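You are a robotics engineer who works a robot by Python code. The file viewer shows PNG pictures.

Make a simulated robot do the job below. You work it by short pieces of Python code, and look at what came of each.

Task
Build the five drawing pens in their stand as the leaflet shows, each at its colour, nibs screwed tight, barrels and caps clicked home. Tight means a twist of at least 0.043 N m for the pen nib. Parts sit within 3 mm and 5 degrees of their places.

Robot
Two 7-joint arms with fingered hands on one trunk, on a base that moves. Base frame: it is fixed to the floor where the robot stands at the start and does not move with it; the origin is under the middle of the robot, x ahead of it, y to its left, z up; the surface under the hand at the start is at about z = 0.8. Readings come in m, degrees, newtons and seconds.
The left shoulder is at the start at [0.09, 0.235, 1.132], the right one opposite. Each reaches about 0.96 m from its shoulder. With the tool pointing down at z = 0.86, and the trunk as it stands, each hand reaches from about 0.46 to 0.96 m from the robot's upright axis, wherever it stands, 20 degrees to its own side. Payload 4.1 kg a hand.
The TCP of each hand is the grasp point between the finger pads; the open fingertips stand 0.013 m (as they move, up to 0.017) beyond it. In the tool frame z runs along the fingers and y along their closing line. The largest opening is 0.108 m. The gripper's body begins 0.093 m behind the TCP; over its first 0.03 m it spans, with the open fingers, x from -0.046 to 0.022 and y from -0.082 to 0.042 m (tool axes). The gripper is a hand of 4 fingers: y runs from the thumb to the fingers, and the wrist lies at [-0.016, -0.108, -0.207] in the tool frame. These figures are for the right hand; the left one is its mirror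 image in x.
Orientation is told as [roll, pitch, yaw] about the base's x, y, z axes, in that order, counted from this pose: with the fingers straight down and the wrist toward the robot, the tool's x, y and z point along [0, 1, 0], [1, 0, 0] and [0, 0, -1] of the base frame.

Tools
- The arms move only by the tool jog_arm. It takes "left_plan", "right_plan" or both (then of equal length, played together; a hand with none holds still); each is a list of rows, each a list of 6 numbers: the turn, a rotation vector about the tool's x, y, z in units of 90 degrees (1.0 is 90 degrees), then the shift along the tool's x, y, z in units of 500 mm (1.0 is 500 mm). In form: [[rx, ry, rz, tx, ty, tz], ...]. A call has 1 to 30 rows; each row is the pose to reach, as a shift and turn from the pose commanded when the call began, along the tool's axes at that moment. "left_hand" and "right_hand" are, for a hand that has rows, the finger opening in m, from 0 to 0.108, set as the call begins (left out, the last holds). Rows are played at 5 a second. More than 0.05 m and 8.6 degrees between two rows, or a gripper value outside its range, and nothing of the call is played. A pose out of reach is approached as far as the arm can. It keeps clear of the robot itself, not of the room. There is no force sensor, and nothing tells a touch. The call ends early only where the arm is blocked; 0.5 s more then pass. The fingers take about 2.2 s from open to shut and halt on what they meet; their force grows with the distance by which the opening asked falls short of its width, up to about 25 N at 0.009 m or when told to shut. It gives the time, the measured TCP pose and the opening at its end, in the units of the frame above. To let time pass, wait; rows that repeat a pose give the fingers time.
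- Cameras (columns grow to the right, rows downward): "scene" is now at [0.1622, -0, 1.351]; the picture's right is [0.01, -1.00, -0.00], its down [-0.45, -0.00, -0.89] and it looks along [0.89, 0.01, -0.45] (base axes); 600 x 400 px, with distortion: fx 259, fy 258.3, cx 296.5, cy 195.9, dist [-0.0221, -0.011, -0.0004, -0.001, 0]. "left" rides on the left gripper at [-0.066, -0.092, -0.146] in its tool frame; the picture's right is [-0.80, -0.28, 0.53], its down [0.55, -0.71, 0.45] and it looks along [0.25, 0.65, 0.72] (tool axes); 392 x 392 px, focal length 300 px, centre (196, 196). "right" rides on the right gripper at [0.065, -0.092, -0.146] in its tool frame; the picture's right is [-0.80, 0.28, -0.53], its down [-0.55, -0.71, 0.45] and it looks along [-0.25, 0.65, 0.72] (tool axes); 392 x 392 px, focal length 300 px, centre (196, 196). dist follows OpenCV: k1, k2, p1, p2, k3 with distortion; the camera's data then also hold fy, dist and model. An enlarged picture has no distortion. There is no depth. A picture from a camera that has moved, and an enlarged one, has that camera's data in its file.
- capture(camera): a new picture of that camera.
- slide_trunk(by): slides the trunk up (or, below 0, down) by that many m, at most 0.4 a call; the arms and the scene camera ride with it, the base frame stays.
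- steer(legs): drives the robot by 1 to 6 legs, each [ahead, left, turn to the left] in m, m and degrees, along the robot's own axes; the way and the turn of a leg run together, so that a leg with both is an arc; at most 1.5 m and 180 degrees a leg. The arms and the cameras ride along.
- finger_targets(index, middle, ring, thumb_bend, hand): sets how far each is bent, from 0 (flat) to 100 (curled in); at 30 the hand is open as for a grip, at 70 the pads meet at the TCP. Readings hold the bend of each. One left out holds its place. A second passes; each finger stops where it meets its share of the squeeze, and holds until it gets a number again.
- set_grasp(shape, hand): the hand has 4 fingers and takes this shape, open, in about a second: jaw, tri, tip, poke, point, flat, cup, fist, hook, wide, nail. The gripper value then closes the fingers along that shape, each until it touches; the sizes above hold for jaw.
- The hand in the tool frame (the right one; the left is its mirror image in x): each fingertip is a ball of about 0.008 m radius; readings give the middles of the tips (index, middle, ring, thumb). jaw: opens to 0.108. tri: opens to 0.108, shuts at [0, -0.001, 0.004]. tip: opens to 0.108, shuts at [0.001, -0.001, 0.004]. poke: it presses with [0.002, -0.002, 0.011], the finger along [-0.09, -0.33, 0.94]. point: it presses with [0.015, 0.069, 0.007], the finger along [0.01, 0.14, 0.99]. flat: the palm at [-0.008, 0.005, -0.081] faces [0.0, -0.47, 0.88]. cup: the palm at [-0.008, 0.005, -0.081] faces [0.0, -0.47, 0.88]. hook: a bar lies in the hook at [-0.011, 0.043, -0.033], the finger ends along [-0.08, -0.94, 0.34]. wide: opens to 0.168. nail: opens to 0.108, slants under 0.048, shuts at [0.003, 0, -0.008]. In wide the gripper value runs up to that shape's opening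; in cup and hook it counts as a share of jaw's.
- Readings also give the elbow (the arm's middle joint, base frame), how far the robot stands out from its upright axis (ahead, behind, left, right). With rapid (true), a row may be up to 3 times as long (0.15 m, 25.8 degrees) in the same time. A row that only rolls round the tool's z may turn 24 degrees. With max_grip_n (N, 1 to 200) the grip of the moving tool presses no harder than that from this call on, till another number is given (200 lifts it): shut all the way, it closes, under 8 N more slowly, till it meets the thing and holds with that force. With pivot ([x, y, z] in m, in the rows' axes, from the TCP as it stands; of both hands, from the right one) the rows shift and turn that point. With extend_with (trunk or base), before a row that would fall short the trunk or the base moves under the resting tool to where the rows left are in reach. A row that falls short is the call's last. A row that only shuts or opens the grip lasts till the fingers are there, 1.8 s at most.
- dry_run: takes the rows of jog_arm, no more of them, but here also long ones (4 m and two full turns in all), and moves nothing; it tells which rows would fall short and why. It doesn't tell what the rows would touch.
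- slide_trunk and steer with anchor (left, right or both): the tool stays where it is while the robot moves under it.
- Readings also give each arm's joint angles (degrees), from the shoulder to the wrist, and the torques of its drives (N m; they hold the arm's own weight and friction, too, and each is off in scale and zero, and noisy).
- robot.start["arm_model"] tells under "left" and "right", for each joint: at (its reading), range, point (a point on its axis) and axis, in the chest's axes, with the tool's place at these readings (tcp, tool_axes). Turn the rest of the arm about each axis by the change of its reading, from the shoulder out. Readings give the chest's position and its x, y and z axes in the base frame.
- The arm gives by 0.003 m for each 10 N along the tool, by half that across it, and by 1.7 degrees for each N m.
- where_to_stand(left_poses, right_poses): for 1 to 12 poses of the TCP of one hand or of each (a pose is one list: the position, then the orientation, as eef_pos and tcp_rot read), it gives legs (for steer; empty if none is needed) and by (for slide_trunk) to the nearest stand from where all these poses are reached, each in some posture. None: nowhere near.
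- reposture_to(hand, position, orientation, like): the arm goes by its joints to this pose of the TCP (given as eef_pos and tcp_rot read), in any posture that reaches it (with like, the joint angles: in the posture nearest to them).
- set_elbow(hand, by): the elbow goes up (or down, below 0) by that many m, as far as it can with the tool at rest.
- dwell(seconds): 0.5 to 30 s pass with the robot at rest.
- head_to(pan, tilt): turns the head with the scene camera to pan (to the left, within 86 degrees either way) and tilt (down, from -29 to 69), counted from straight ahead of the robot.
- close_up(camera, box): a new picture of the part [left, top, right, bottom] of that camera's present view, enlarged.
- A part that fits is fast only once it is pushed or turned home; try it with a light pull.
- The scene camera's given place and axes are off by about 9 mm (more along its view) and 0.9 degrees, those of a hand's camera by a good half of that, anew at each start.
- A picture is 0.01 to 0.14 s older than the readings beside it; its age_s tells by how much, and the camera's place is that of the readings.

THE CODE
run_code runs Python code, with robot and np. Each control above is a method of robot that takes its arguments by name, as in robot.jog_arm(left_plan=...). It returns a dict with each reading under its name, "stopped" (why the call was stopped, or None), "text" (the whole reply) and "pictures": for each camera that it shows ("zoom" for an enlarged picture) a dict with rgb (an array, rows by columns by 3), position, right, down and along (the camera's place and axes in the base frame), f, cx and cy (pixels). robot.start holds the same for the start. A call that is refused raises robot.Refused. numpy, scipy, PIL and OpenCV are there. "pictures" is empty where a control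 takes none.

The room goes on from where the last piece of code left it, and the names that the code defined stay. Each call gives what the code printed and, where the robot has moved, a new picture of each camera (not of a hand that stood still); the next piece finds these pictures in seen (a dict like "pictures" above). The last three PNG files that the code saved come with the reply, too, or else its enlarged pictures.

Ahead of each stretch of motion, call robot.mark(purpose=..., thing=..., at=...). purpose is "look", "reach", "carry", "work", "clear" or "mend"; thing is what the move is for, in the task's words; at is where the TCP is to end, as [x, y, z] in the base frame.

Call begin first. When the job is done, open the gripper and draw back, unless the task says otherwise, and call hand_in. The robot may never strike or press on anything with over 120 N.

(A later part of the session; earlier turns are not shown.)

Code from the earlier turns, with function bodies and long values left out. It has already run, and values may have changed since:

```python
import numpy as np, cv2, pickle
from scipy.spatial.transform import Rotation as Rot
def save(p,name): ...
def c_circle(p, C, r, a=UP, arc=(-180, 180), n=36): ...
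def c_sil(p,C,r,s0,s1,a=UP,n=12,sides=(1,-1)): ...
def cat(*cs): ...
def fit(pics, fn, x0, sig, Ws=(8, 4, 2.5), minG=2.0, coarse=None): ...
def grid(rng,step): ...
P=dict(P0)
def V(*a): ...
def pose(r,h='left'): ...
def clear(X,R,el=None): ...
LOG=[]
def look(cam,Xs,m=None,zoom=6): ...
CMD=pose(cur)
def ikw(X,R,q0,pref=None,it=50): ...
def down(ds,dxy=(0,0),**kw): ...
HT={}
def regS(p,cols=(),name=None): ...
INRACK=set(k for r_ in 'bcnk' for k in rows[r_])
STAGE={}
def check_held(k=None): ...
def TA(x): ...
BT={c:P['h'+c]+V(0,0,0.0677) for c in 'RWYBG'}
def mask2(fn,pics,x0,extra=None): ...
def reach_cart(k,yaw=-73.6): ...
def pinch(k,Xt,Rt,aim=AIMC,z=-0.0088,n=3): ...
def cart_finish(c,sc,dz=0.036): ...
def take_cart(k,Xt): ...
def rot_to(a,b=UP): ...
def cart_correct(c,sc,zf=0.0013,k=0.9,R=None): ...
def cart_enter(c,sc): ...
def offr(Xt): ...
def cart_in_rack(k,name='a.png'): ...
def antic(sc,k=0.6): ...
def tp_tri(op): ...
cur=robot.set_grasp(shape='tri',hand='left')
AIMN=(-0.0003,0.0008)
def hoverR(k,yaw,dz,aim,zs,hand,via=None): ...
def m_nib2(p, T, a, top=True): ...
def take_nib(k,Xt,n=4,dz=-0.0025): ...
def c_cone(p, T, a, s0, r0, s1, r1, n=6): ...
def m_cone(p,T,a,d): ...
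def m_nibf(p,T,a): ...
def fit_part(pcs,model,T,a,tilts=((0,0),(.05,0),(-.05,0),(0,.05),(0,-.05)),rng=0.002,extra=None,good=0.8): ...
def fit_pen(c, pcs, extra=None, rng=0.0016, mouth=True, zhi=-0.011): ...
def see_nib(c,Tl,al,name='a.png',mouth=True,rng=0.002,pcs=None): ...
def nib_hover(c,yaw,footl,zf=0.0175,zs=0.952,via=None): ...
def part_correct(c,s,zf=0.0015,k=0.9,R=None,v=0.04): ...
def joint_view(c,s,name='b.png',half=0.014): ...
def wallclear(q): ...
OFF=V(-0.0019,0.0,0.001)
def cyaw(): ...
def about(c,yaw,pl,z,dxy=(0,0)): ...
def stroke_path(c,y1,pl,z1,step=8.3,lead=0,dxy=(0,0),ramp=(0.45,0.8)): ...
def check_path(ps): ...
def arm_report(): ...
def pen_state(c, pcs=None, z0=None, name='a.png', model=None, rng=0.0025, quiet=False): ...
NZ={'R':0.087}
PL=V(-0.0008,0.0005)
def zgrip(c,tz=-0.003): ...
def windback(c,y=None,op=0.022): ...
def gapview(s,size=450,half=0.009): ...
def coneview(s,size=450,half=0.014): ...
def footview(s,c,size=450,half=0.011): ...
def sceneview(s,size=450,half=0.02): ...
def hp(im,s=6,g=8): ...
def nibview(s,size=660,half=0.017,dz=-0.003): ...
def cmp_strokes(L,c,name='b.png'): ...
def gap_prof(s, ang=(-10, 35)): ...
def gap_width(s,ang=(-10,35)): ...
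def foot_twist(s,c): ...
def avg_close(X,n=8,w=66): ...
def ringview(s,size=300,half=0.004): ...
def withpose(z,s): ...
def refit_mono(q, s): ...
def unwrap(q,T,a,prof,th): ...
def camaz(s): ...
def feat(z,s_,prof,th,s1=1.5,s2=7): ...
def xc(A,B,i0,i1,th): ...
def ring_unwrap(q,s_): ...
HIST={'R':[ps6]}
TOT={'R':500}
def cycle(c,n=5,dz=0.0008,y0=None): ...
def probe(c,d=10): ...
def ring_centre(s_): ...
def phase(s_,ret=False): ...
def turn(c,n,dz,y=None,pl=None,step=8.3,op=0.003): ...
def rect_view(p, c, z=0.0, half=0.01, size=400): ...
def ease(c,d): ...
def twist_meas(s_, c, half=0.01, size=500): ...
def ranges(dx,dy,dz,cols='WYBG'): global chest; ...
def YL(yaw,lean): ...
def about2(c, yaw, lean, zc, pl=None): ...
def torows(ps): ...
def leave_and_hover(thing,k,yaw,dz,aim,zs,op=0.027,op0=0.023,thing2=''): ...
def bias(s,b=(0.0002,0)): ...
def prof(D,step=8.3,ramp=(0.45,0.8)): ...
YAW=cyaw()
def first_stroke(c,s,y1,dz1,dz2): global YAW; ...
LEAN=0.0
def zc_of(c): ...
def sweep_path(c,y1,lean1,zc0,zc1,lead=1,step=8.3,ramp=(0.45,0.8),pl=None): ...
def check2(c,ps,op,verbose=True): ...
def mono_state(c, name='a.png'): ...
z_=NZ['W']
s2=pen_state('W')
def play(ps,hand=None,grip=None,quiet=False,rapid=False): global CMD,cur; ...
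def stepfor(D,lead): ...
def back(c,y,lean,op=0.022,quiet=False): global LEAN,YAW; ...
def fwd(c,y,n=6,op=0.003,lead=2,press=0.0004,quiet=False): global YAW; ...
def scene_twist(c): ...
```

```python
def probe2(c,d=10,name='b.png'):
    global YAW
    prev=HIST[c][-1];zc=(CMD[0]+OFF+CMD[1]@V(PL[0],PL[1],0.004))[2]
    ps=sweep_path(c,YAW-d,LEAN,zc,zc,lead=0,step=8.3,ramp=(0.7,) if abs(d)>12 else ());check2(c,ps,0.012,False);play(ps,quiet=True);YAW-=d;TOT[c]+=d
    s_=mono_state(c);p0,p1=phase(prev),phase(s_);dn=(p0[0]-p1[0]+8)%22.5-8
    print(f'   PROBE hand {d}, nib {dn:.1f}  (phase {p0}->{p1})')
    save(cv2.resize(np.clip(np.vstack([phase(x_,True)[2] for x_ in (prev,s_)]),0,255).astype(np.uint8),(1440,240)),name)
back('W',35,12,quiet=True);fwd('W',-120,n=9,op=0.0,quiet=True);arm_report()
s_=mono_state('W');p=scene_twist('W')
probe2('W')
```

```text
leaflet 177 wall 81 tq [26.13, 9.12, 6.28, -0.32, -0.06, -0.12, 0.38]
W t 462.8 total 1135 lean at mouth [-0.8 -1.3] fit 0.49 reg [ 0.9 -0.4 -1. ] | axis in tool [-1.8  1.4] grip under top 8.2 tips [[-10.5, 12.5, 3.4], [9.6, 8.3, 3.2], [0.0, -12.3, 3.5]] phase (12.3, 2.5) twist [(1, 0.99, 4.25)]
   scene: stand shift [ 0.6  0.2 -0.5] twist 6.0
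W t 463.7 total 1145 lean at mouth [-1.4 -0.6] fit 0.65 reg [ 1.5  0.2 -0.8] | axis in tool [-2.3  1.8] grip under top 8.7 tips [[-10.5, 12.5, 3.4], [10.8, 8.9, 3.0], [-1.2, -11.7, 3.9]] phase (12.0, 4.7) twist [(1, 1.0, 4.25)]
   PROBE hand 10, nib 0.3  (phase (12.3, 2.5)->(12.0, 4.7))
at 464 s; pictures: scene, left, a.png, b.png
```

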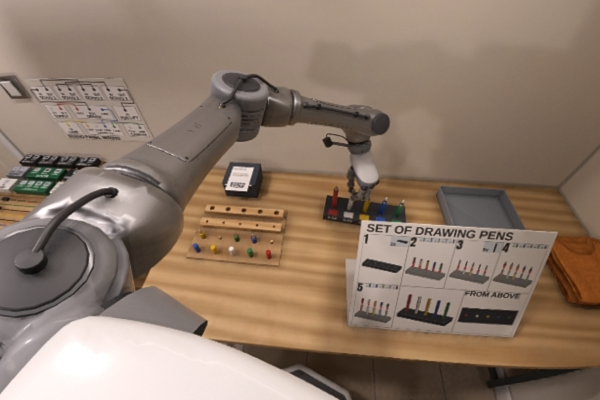

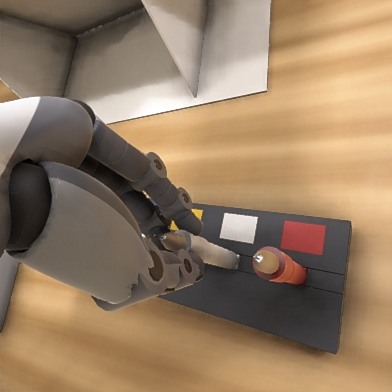

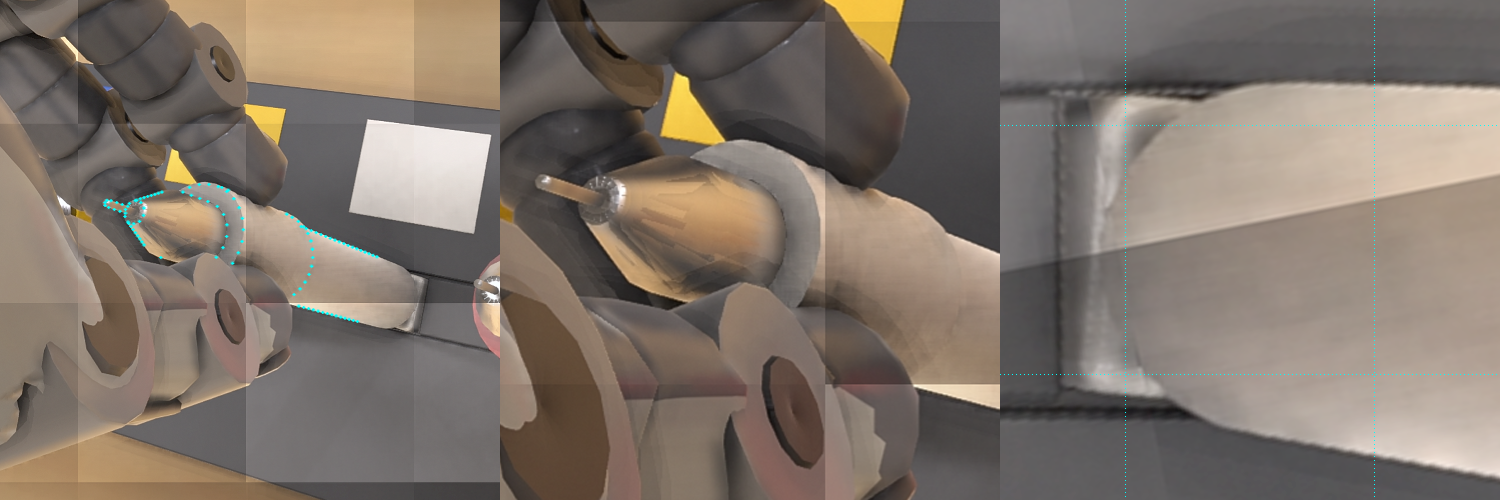

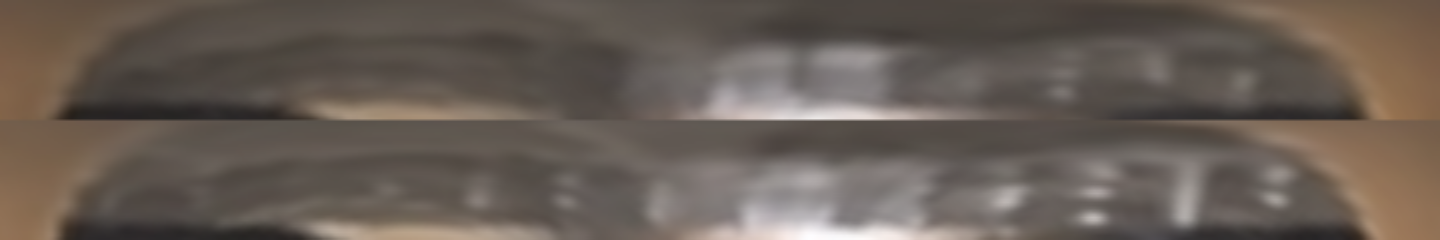

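```python
probe2('W',12)
probe2('W',-19,'c.png');p=scene_twist('W')
```

```text
W t 465.4 total 1157 lean at mouth [-1.6  0.1] fit 0.42 reg [ 1.6 -0.5  0.2] | axis in tool [-2.6  1.9] grip under top 8.3 tips [[-9.1, 14.1, 4.6], [10.1, 8.5, 3.6], [-1.2, -11.7, 3.9]] phase (5.2, 2.9) twist [(1, 0.96, 1.0)]
   PROBE hand 12, nib 6.8  (phase (12.0, 4.7)->(5.2, 2.9))
W t 466.5 total 1138 lean at mouth [-2.4  0.6] fit 0.68 reg [ 0.5 -0.5 -1.5] | axis in tool [-2.8  1.2] grip under top 7.4 tips [[-11.0, 11.6, 4.6], [9.0, 9.6, 3.6], [0.1, -11.6, 2.0]] phase (7.2, 4.8) twist [(1, 1.0, 0.5)]
   PROBE hand -19, nib -2.0  (phase (5.2, 2.9)->(7.2, 4.8))
   scene: stand shift [ 1.   0.2 -0.5] twist 2.0
at 466 s; pictures: scene, left, b.png, a.png, c.png
```

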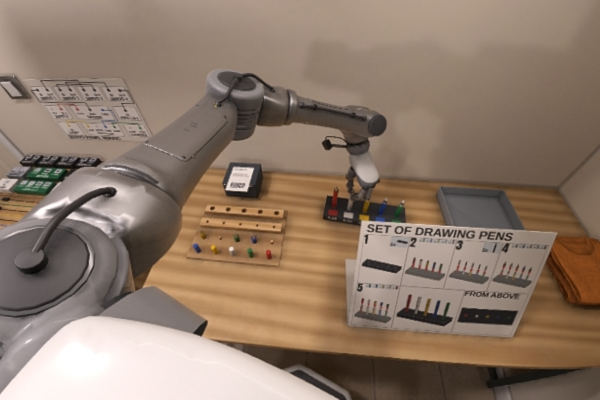

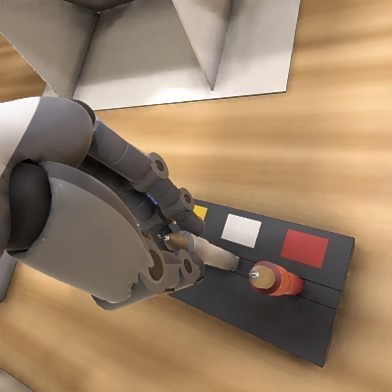

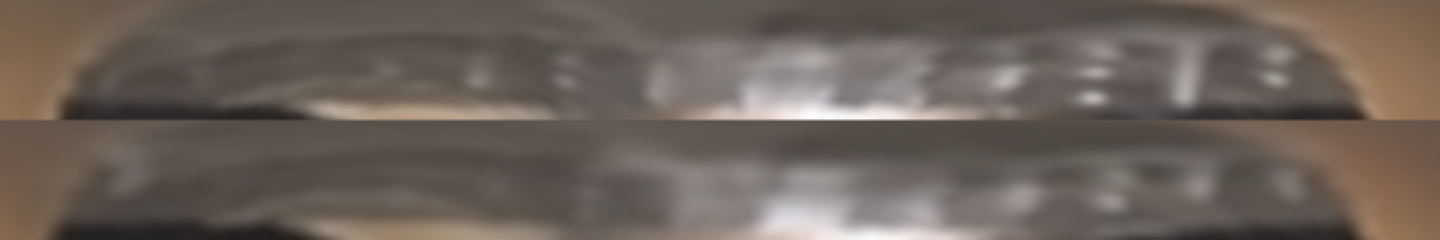

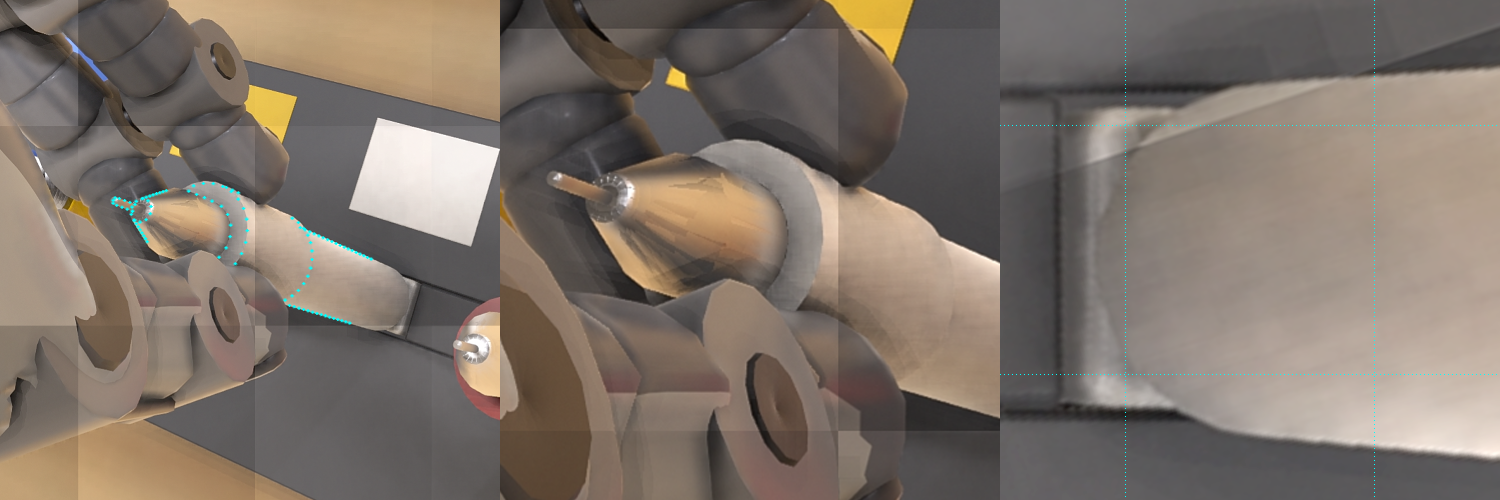

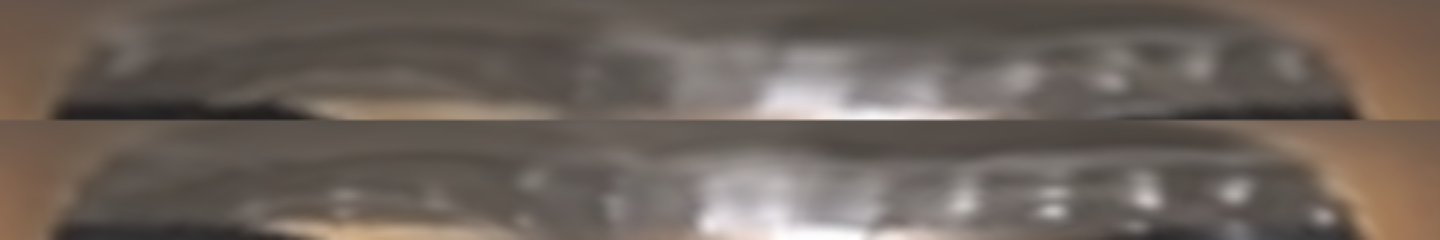

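```python
probe2('W',29,'b.png')
probe2('W',10,'c.png')
probe2('W',10,'d.png');p=scene_twist('W')
save(cv2.resize(np.clip(np.vstack([phase(x_,True)[2] for x_ in HIST['W'][-5:]]),0,255).astype(np.uint8),(1440,600)),'d.png')
```

```text
W t 468.0 total 1167 lean at mouth [-1.9  0.9] fit 0.55 reg [ 1.8  0.6 -0. ] | axis in tool [-1.9  1.5] grip under top 8.0 tips [[-10.2, 13.1, 3.8], [10.3, 9.8, 4.2], [0.1, -11.6, 2.0]] phase (3.8, 3.0) twist [(1, 0.91, 4.5)]
   PROBE hand 29, nib 3.4  (phase (7.2, 4.8)->(3.8, 3.0))
W t 468.9 total 1177 lean at mouth [-1.9  0.7] fit 0.69 reg [ 1.1  0.1 -0.6] | axis in tool [-1.9  1.3] grip under top 7.8 tips [[-10.1, 13.3, 5.3], [9.7, 9.4, 4.2], [0.1, -11.6, 2.0]] phase (1.4, 3.1) twist [(0, 0.57, 5.0), (1, 0.82, 4.5)]
   PROBE hand 10, nib 2.4  (phase (3.8, 3.0)->(1.4, 3.1))
W t 469.9 total 1187 lean at mouth [-1.5  1.2] fit 0.57 reg [ 1.5 -0.  -0.6] | axis in tool [-1.7  1.7] grip under top 7.9 tips [[-10.2, 12.1, 3.6], [10.3, 10.0, 2.5], [0.1, -11.6, 2.0]] phase (18.7, 1.7) twist [(0, 0.71, 8.0), (1, 0.71, 5.25)]
   PROBE hand 10, nib 5.2  (phase (1.4, 3.1)->(18.7, 1.7))
   scene: stand shift [ 1.   0.1 -0.5] twist 0.0
at 470 s; pictures: scene, left, c.png, a.png, d.png
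```

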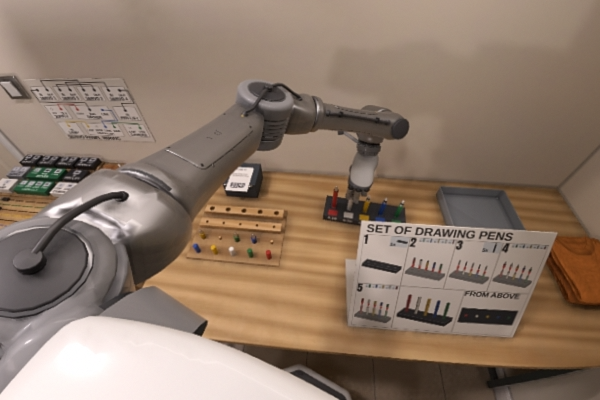

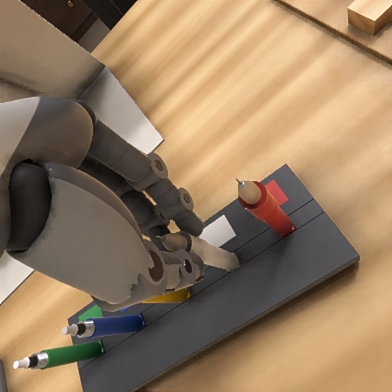

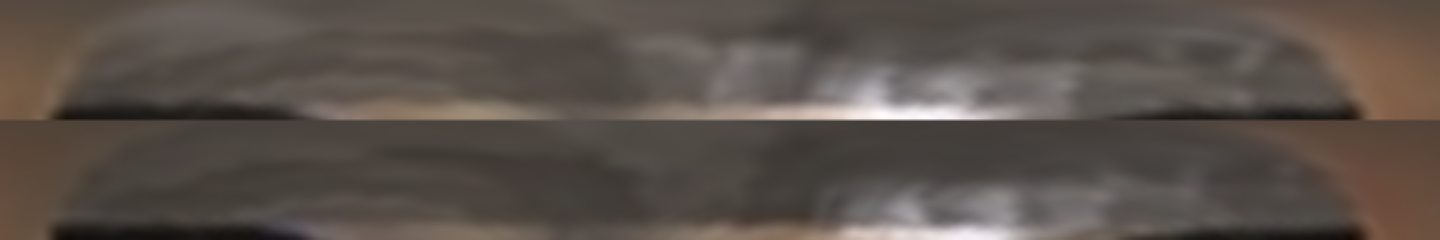

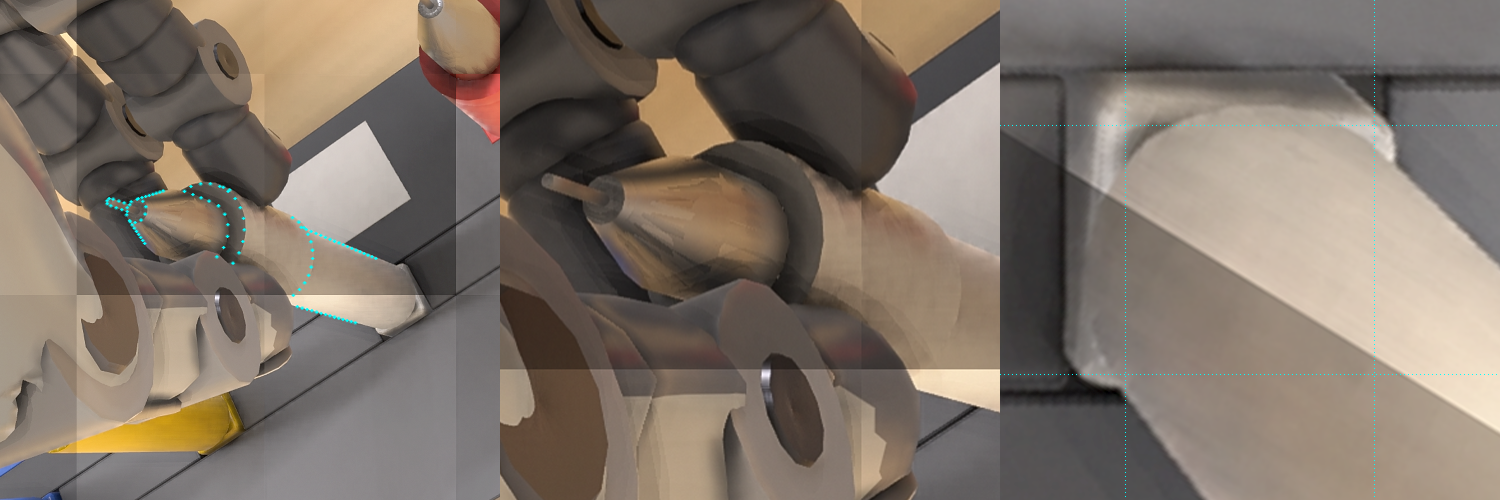

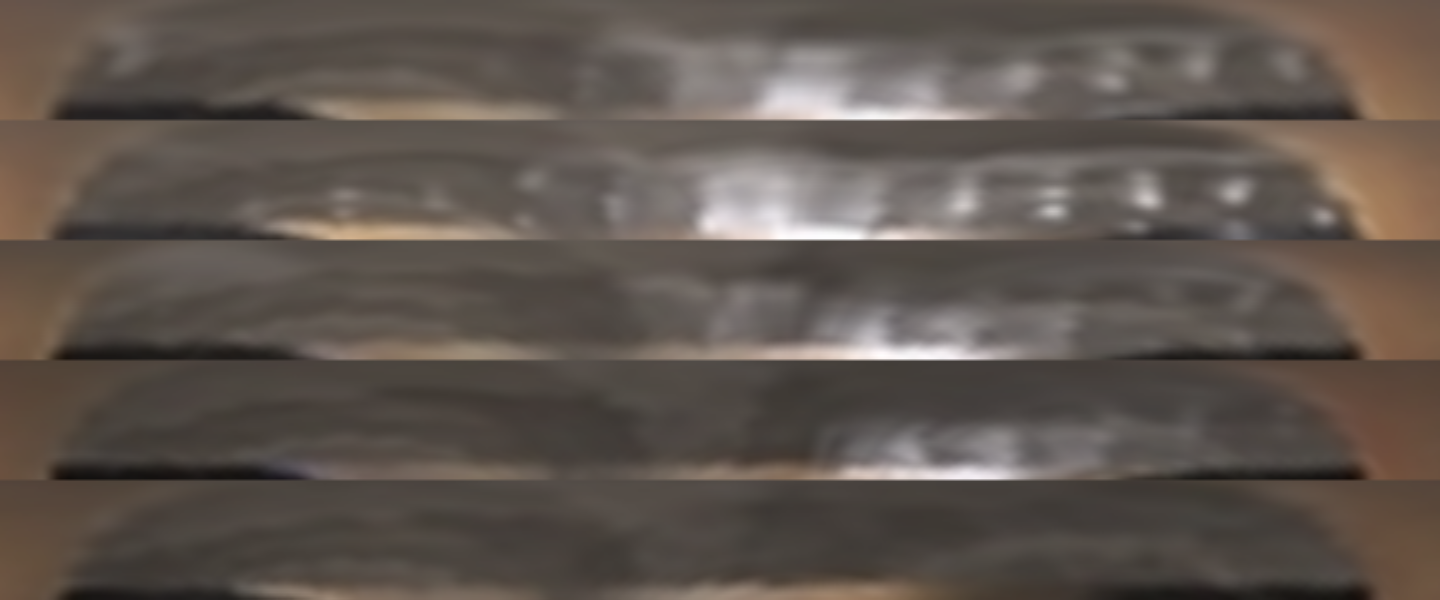

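```python
probe2('W',-19,'c.png');p=scene_twist('W')
```

```text
W t 471.0 total 1168 lean at mouth [-1.3  1.6] fit 0.48 reg [ 1.   0.4 -0.2] | axis in tool [-2.1  1.1] grip under top 7.7 tips [[-10.2, 12.1, 3.6], [9.2, 11.1, 4.5], [-0.1, -12.3, 3.3]] phase (5.0, 3.8) twist [(1, 0.89, 2.75)]
   PROBE hand -19, nib 13.7  (phase (18.7, 1.7)->(5.0, 3.8))
   scene: stand shift [ 0.9  0.2 -0.5] twist 0.0
at 471 s; pictures: scene, left, a.png, c.png
```

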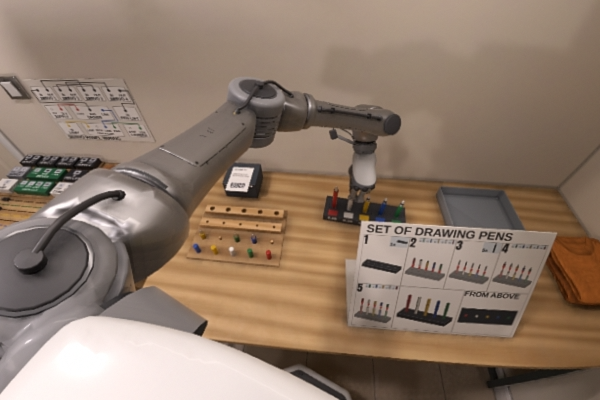

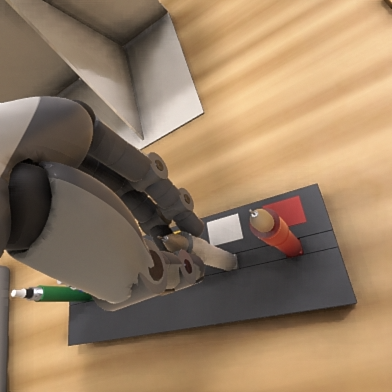

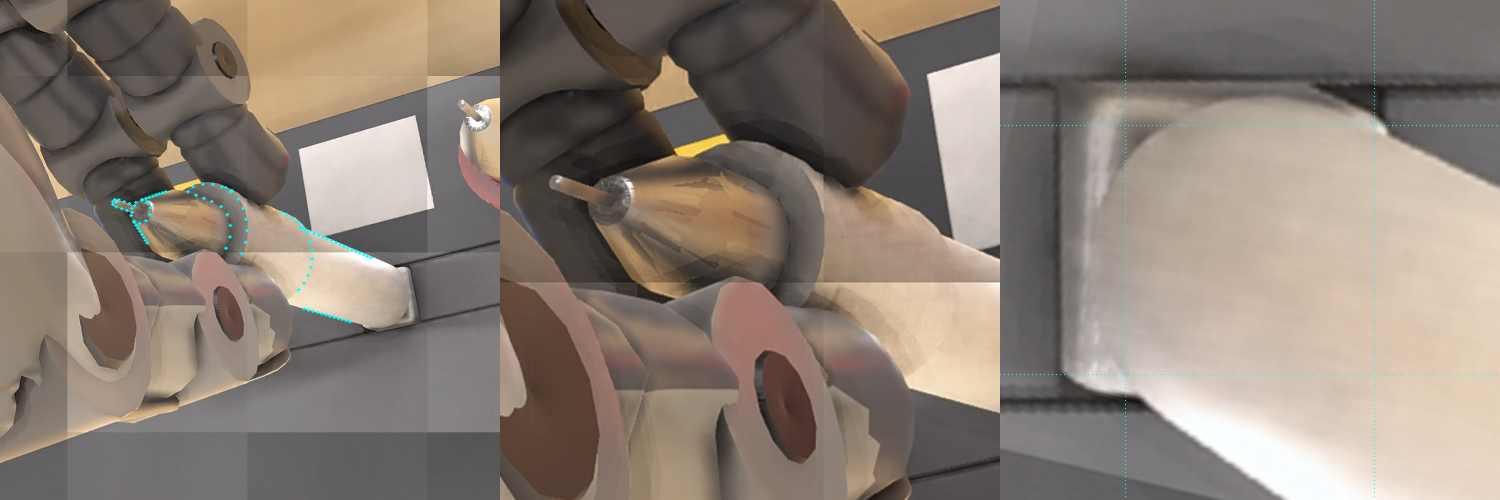

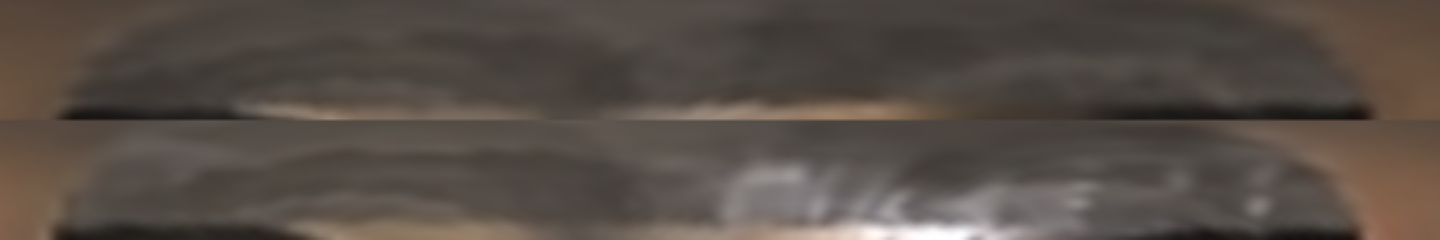

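```python
STAGE['W']='n';HT['W']=0.105
Xt,Rt,q=leave_and_hover('white nib','nY',-55,0.036,AIMN,0.965,thing2='yellow nib')
```

```text
room on the way out 17.3
t 478.9 cmd [0.6716 0.1255 0.8701] err mm [-1.7  0.5 -1.8] rot [0.0, -0.2, -54.9] open 0.0254 q [38, 99, -86, 109, 152, -18, -90]  
regR 208 0.82 0.68 shift [-0.2  1.7 -0.1] turn [0.24 0.3  0.21]
nY in tool [-0.7 -0.2 33.9] tool-cmd [-1.1 -1.3 -2.1] rpy [  0.09  -0.56 -55.12] tips [[-9.0, 20.7, 4.8], [1.5, -21.8, 2.4]]
at 479 s; pictures: scene, left, a.png
```

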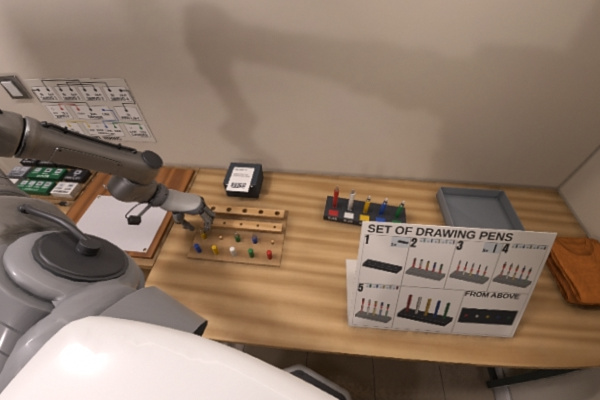

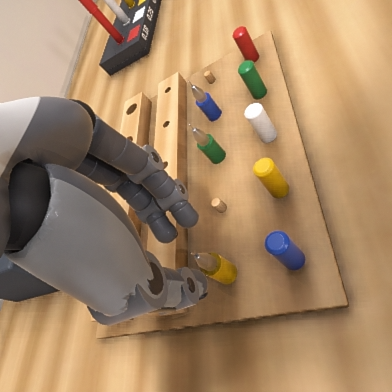

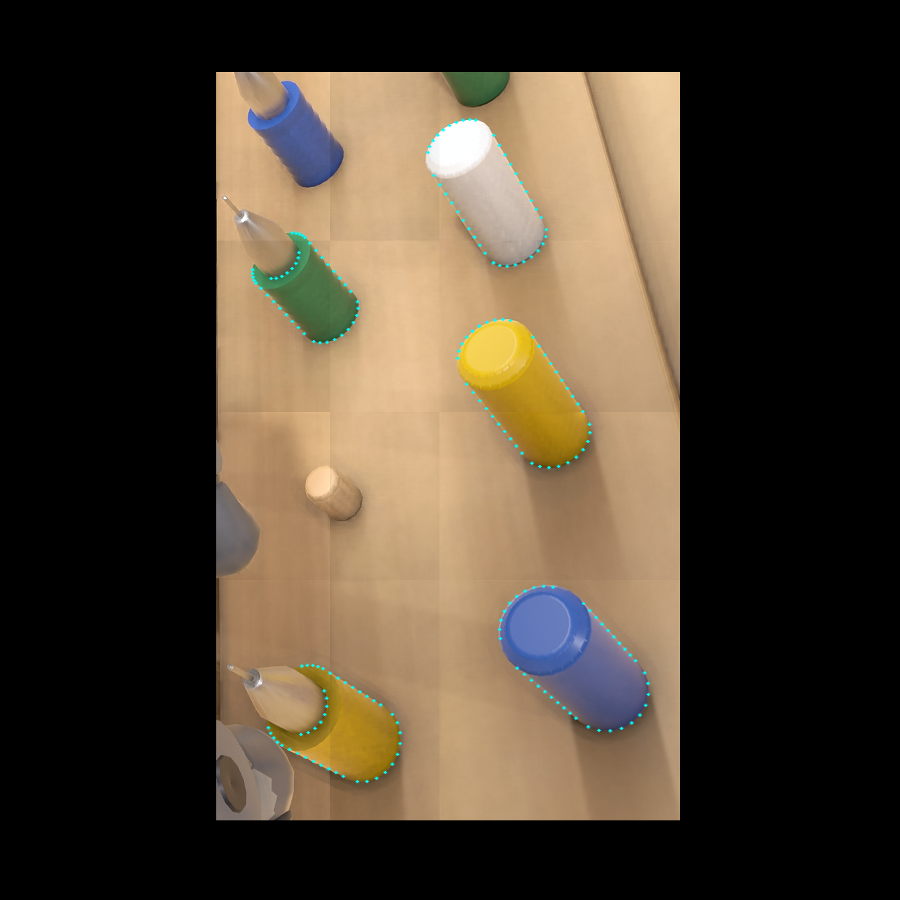

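```python
Xt[2]=CMD[0][2]+0.0003
Tl=take_nib('nY',Xt)
assert check_held()>0.02
INRACK.discard('nY')
nib_hover('Y',-80,V(-0.0003,0.0,Tl[2]+0.0252),zf=0.0165,zs=0.968)
sn=see_nib('Y',V(-0.0003,0.0003,Tl[2]),V(0,0,-1))
```

```text
t 480.3 cmd [0.6714 0.1256 0.831 ] err mm [-1.8 -1.5 -0.3] rot [0.0, -0.2, -54.9] open 0.0254 q [30, 94, -78, 105, 150, -17, -91]  
regR 204 0.71 0.61 shift [-0.1  0.9 -0.8] turn [0.17 0.17 0.16]
nY in tool [ 0.2 -0.1 -3.5] tool-cmd [-1.5 -2.1 -0.4] rpy [ -0.    -0.43 -55.09] tips [[-9.0, 20.7, 4.8], [1.5, -21.8, 2.4]]
t 482.0 cmd [0.6713 0.1263 0.8317] err mm [-1.7  0.   0.9] rot [0.0, -0.1, -54.9] open 0.0077 q [28, 95, -76, 106, 149, -18, -89]  
held? tips [[-10.0, 12.0, 4.4], [8.9, 11.3, 3.7], [0.3, -13.4, 3.3]] open 0.0077
regR 164 0.71 0.56 shift [ 0.1  0.9 -0.3] turn [0.05 0.22 0.23]
nib in tool [-0.5  1.5 -1.9]
held? tips [[-10.0, 12.0, 4.4], [8.9, 11.3, 3.7], [0.3, -13.4, 3.3]] open 0.0077
t 487.4 cmd [ 0.9517 -0.3348  0.9356] err mm [-1.1  1.  -0.3] rot [0.1, -0.2, -79.7] open 0.0077 q [65, 42, -73, 86, 92, -45, -26]  
reg shifts [[1.0, 0.5, -1.4], [0.8, 0.1, -0.7]]
nib fit 0.85 0.53 tilt [ 0.2 -2.8] top in tool [-0.7  1.2 -2.6] foot [-0.6 -0.1 22.4] tool-cmd [-1.8  0.5  1. ]
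mouth-hole [-0.5  0.1 67.1] 0.78 FOOT-MOUTH [-0.45  0.23 17.41] tips [[-10.0, 12.0, 4.4], [8.9, 11.3, 3.7], [0.3, -13.4, 3.3]]
at 487 s; pictures: scene, left, c.png, a.png
```

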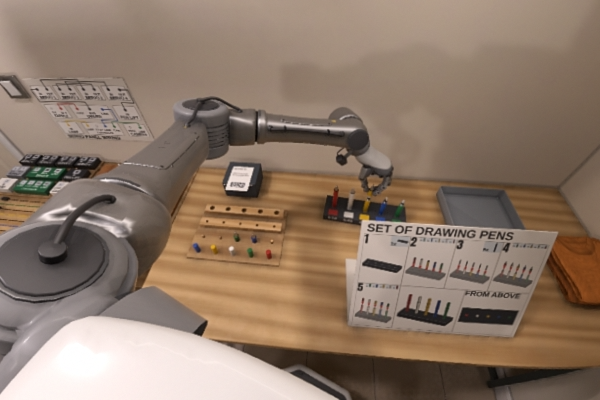

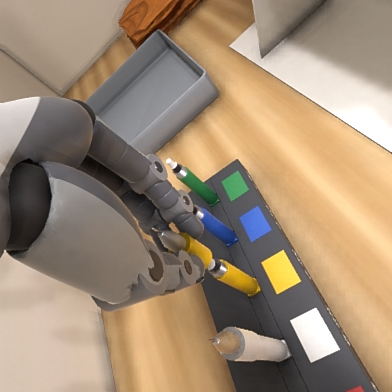

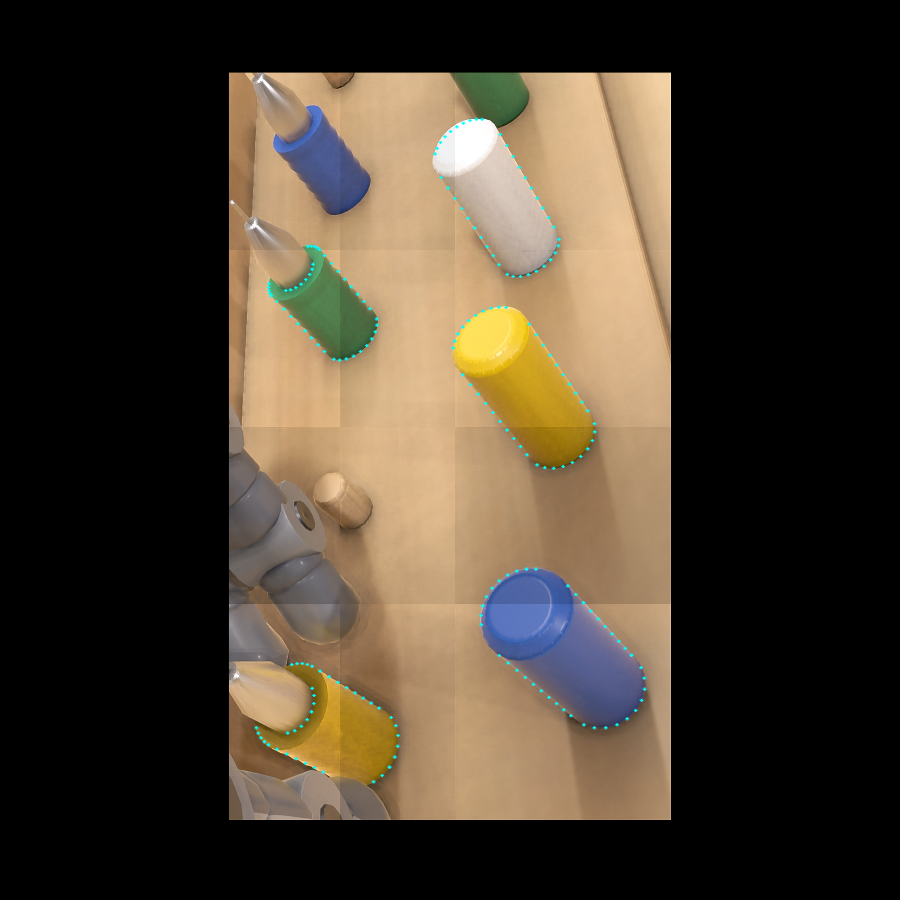

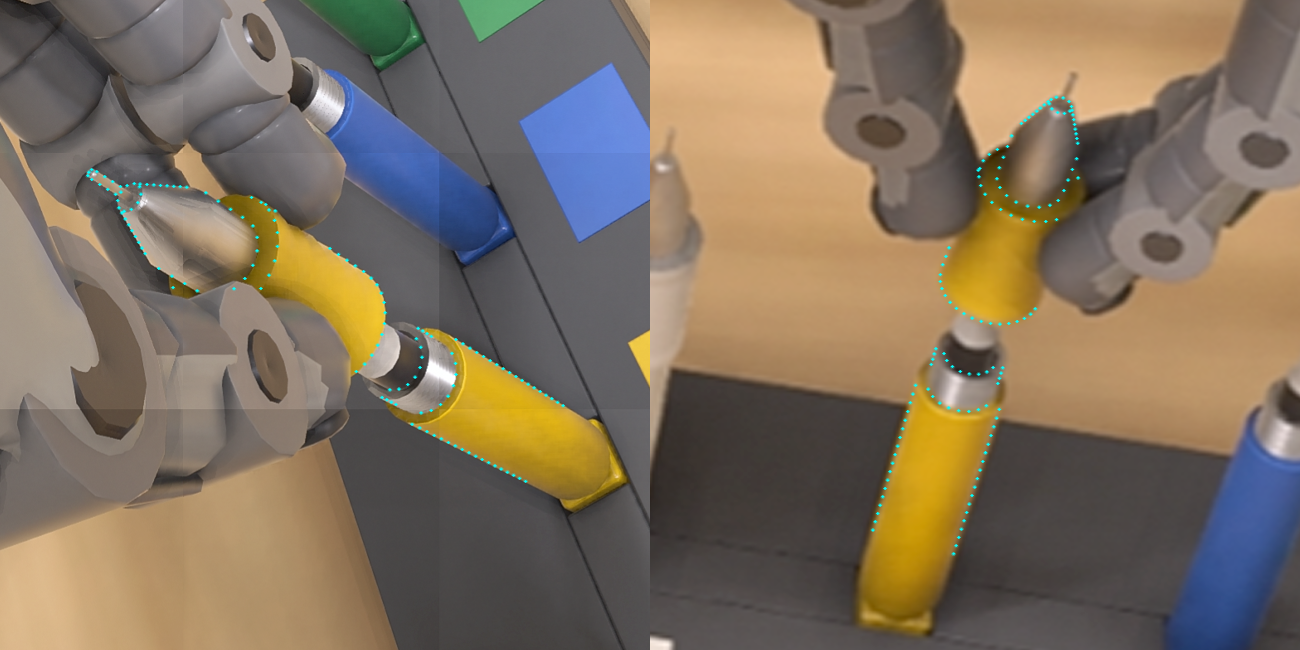

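```python
def fit_pen(c,pcs,extra=None,rng=0.0016,mouth=True,zhi=-0.011):
    H=P['h'+c];piv=H-V(0,0,0.010);z=H[2]+0.0673
    def f0(p,x):
        T=V(x[0],x[1],z);a=T-piv;a/=np.linalg.norm(a)
        cs=[c_sil(p,T,0.0069,-0.05,zhi,a,n=18)]
        if mouth: cs+=[c_circle(p,T-a*0.008,0.0055,a,arc=(-60,60),n=8),c_sil(p,T,0.00545,-0.005,-0.001,a,n=4),c_circle(p,T,0.00425,a,arc=(-70,70),n=8)]
        return cat(*cs)
    x=BT[c][:2].copy()
    for Ws,co in (((4,3),grid(rng,0.0004)),((2.5,2),None)):
        fn=mask2(f0,pcs,x,extra);x,inf=fit(pcs,fn,x,[.002,.002],Ws=Ws,coarse=co)
    return V(x[0],x[1],z),inf,[fn(p,x) for p in pcs]
def nib_lower(c,sn):
    Rn=rot_to(sn['a'])@CMD[1] if np.degrees(np.arccos(sn['a'][2]))>1.5 else CMD[1]
    part_correct(c,bias(antic(sn,0.5)),R=Rn,zf=0.0016)
    return see_nib(c,sn['Tl'],sn['al'],rng=0.001)
def nib_enter(c,sn):
    e=sn['e']-V(0.0002,0,0);h=e[2]*1000
    down([0.3,h*0.8,h+0.8,h+1.8,h+2.7],dxy=(-0.8*e[0],-0.8*e[1]))
    s2=see_nib(c,sn['Tl'],sn['al'],rng=0.001,mouth=False);print('slid up',round((sn['Tl'][2]-s2['Tl'][2])*1000,1));return s2
sn=nib_lower('Y',sn)
if np.hypot(sn['e'][0]-0.0002,sn['e'][1])<0.0008 and sn['inl']>0.7: sn=nib_enter('Y',sn)
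```

```text
t 488.9 cmd [ 0.9521 -0.3336  0.9198] err mm [-1.2  1.4  0.9] rot [-0.4, -2.6, -80.1] open 0.0074 q [63, 41, -72, 84, 95, -43, -31]  
reg shifts [[0.2, 0.8, -0.8], [0.7, 0.2, -0.6]]
nib fit 0.81 0.42 tilt [ 0.3 -0.1] top in tool [-0.6  1.2 -2.5] foot [-0.6 -0.  22.5] tool-cmd [-1.4  0.2  1.7]
mouth-hole [-0.5  0.2 67.3] 0.79 FOOT-MOUTH [0.35 0.09 2.  ] tips [[-9.3, 12.5, 4.1], [8.9, 11.3, 3.7], [0.3, -13.4, 3.3]]
t 490.4 cmd [ 0.952  -0.3336  0.9151] err mm [-2.5  0.5 -1.5] rot [-0.4, -2.6, -80.1] open 0.0076 q [63, 41, -72, 83, 94, -43, -31]  
reg shifts [[0.1, 0.1, -2.0], [0.8, 0.2, -0.6]]
nib fit 0.74 0.48 tilt [ 0.3 -0.7] top in tool [-0.6  1.2 -2.5] foot [-0.5 -0.2 22.5] tool-cmd [-1.8 -0.2  1. ]
mouth-hole [-0.6  0.1 67.3] 0.79 FOOT-MOUTH [-0.06 -0.18 -3.39] tips [[-8.8, 11.4, 4.0], [8.9, 11.3, 3.7], [0.3, -13.4, 3.3]]
slid up -0.0
at 490 s; pictures: scene, left, a.png
```

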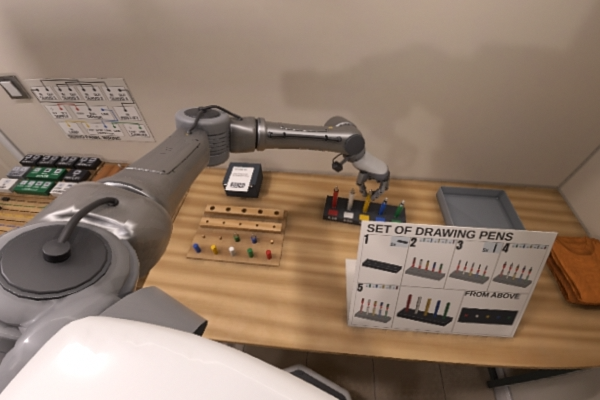

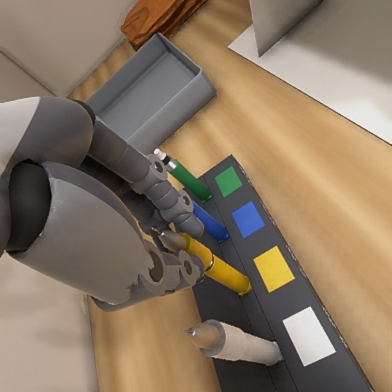

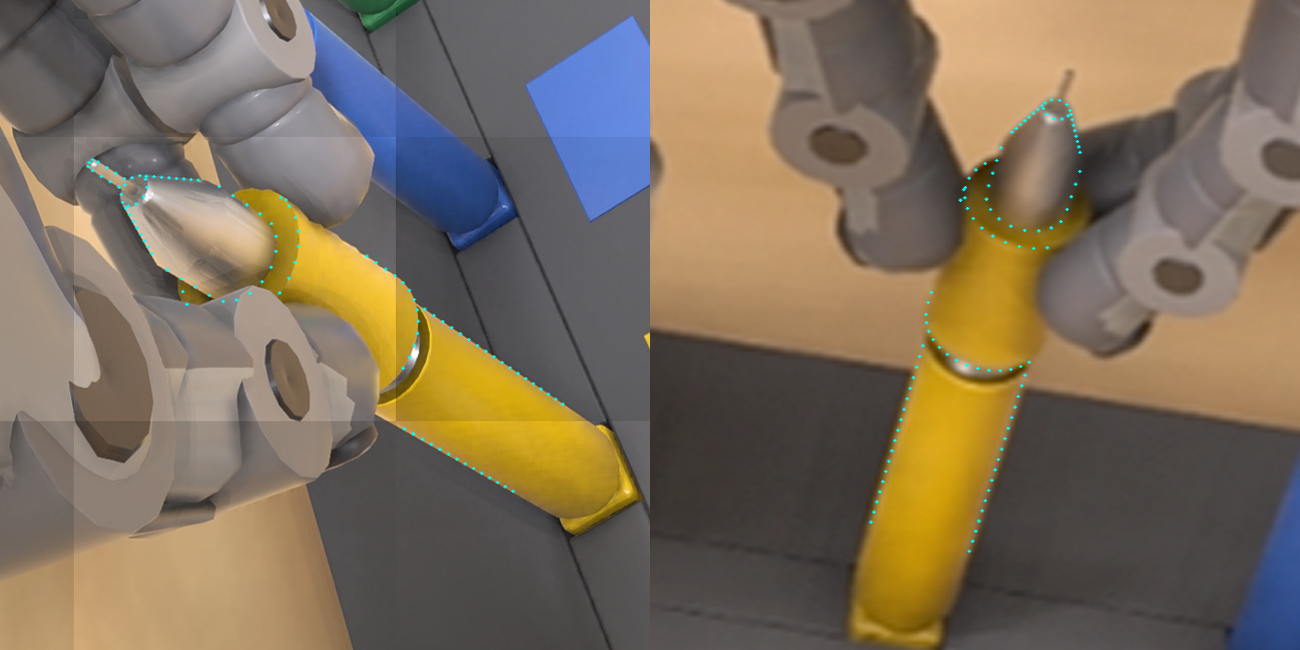

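```python
robot.mark(purpose='work',thing='yellow nib',at=[float(v) for v in CMD[0]-V(0,0,0.005)])
first_stroke('Y',sn,-115,0.0021,0.0012);LEAN=0.0
NZ['Y']=0.0863;HIST['Y']=[pen_state('Y')];print(gap_width(HIST['Y'][0]));NZ['Y']=0.0863
def zc_of(c): return P['h'+c][2]+NZ[c]-0.0083
def far_limit(c,lean):
    q=np.array(cur['left_joint angles']);q,ok=ikw(*about2(c,-90,lean,zc_of(c)),q,it=60);mn=999;o=[]
    for y in range(-90,-216,-5):
        q,ok=ikw(*about2(c,y,lean,zc_of(c)),q,it=20)
        if not ok: break
        if y%15==0: o.append((y,int(q[3])))
    return o
for l_ in (13,14,15,16): print(l_,far_limit('Y',l_))
```

```text
t 492.5 cmd [ 0.9531 -0.334   0.9118] err mm [-1.7  0.2  0.2] rot [-0.4, -3.1, -115.2] open 0.0081 q [66, 28, -62, 56, 111, -74, -81]  
  leaflet 190 wall 52 tq [25.56, 6.88, 4.75, 1.98, -0.03, -0.04, 0.35]
reg shifts [[0.3, 0.5, -1.1], [0.6, 0.2, -0.6]]
Y lean at mouth [ 0.1 -0.3] TOP 86.88 fit 0.88 0.47 | axis in tool [-0.5  0.4] top z in tool -3.5 tool-cmd [-2.  -0.7  1.3] tips [[-8.8, 11.4, 4.0], [9.5, 10.4, 4.2], [0.3, -13.4, 3.3]]
(0.71, 0.47, 51.1)
13 [(-90, 73), (-105, 67), (-120, 62), (-135, 56), (-150, 50), (-165, 46), (-180, 45), (-195, 45), (-210, 49)]
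14 [(-90, 73), (-105, 68), (-120, 62), (-135, 57), (-150, 52), (-165, 49), (-180, 47), (-195, 48), (-210, 51)]
15 [(-90, 72), (-105, 68), (-120, 63), (-135, 58), (-150, 54), (-165, 51), (-180, 50), (-195, 51), (-210, 54)]
16 [(-90, 72), (-105, 68), (-120, 63), (-135, 59), (-150, 55), (-165, 53), (-180, 52), (-195, 53), (-210, 56)]
at 493 s; pictures: scene, left, a.png
```

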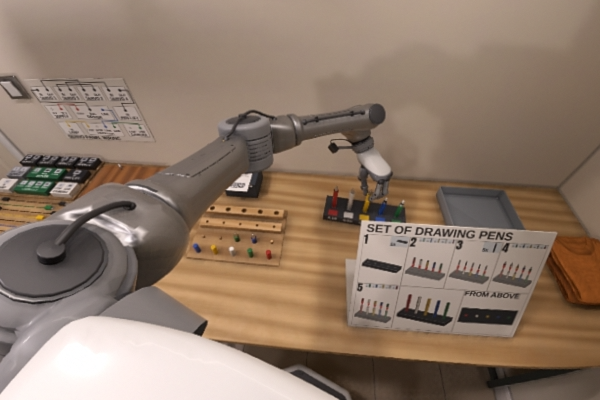

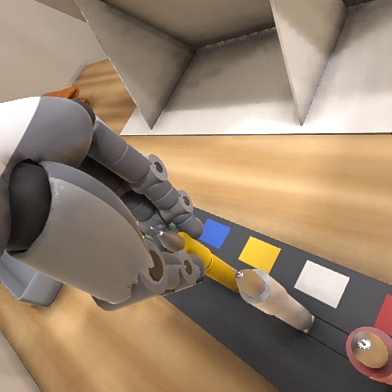

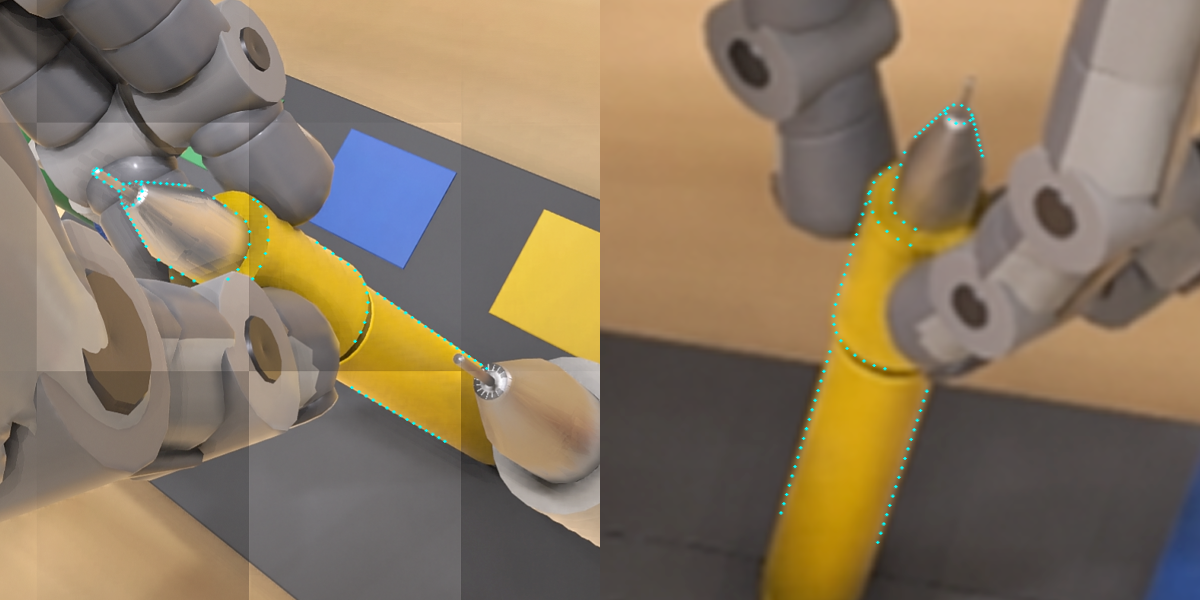

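```python
back('Y',35,14);fwd('Y',-205)
s_=mono_state('Y');p=scene_twist('Y')
```

```text
plan: rows 21 leaflet 42 wall 48 room 8.8 q end [64, 28, -76, 84, 49, -87, 111]
t 498.2 cmd [ 0.9521 -0.3337  0.9107] err mm [-1.3  2.2 -0.2] rot [0.1, 14.1, 35.0] open 0.0221 q [64, 29, -75, 86, 48, -88, 111]  
  leaflet 41 wall 153 tq [24.98, 5.61, 6.78, 1.8, -1.23, -0.03, 0.3]
  plan: rows 30 leaflet 43 wall 84 room 8.8 q end [79, 16, -86, 50, 101, -93, -152]
t 505.4 cmd [ 0.9514 -0.3352  0.9098] err mm [-0.2  0.6  1.9] rot [0.0, 13.7, 155.0] open 0.0103 q [76, 17, -82, 53, 96, -95, -150]  
  leaflet 139 wall 91 tq [27.43, 6.8, 5.12, 0.5, -0.77, -0.35, 0.3]
Y t 505.4 total 275 lean at mouth [1.5 0.3] fit 0.53 reg [ 0.3 -0.4 -0.6] | axis in tool [-0.7  0.6] grip under top 8.4 tips [[-8.5, 12.1, 4.5], [9.9, 9.0, 2.6], [0.1, -14.7, 3.2]] phase (4.7, 2.8) twist [(0, 0.97, 4.75)]
   scene: stand shift [ 0.9  0.1 -0.8] twist 1.75
at 505 s; pictures: scene, left, a.png
```

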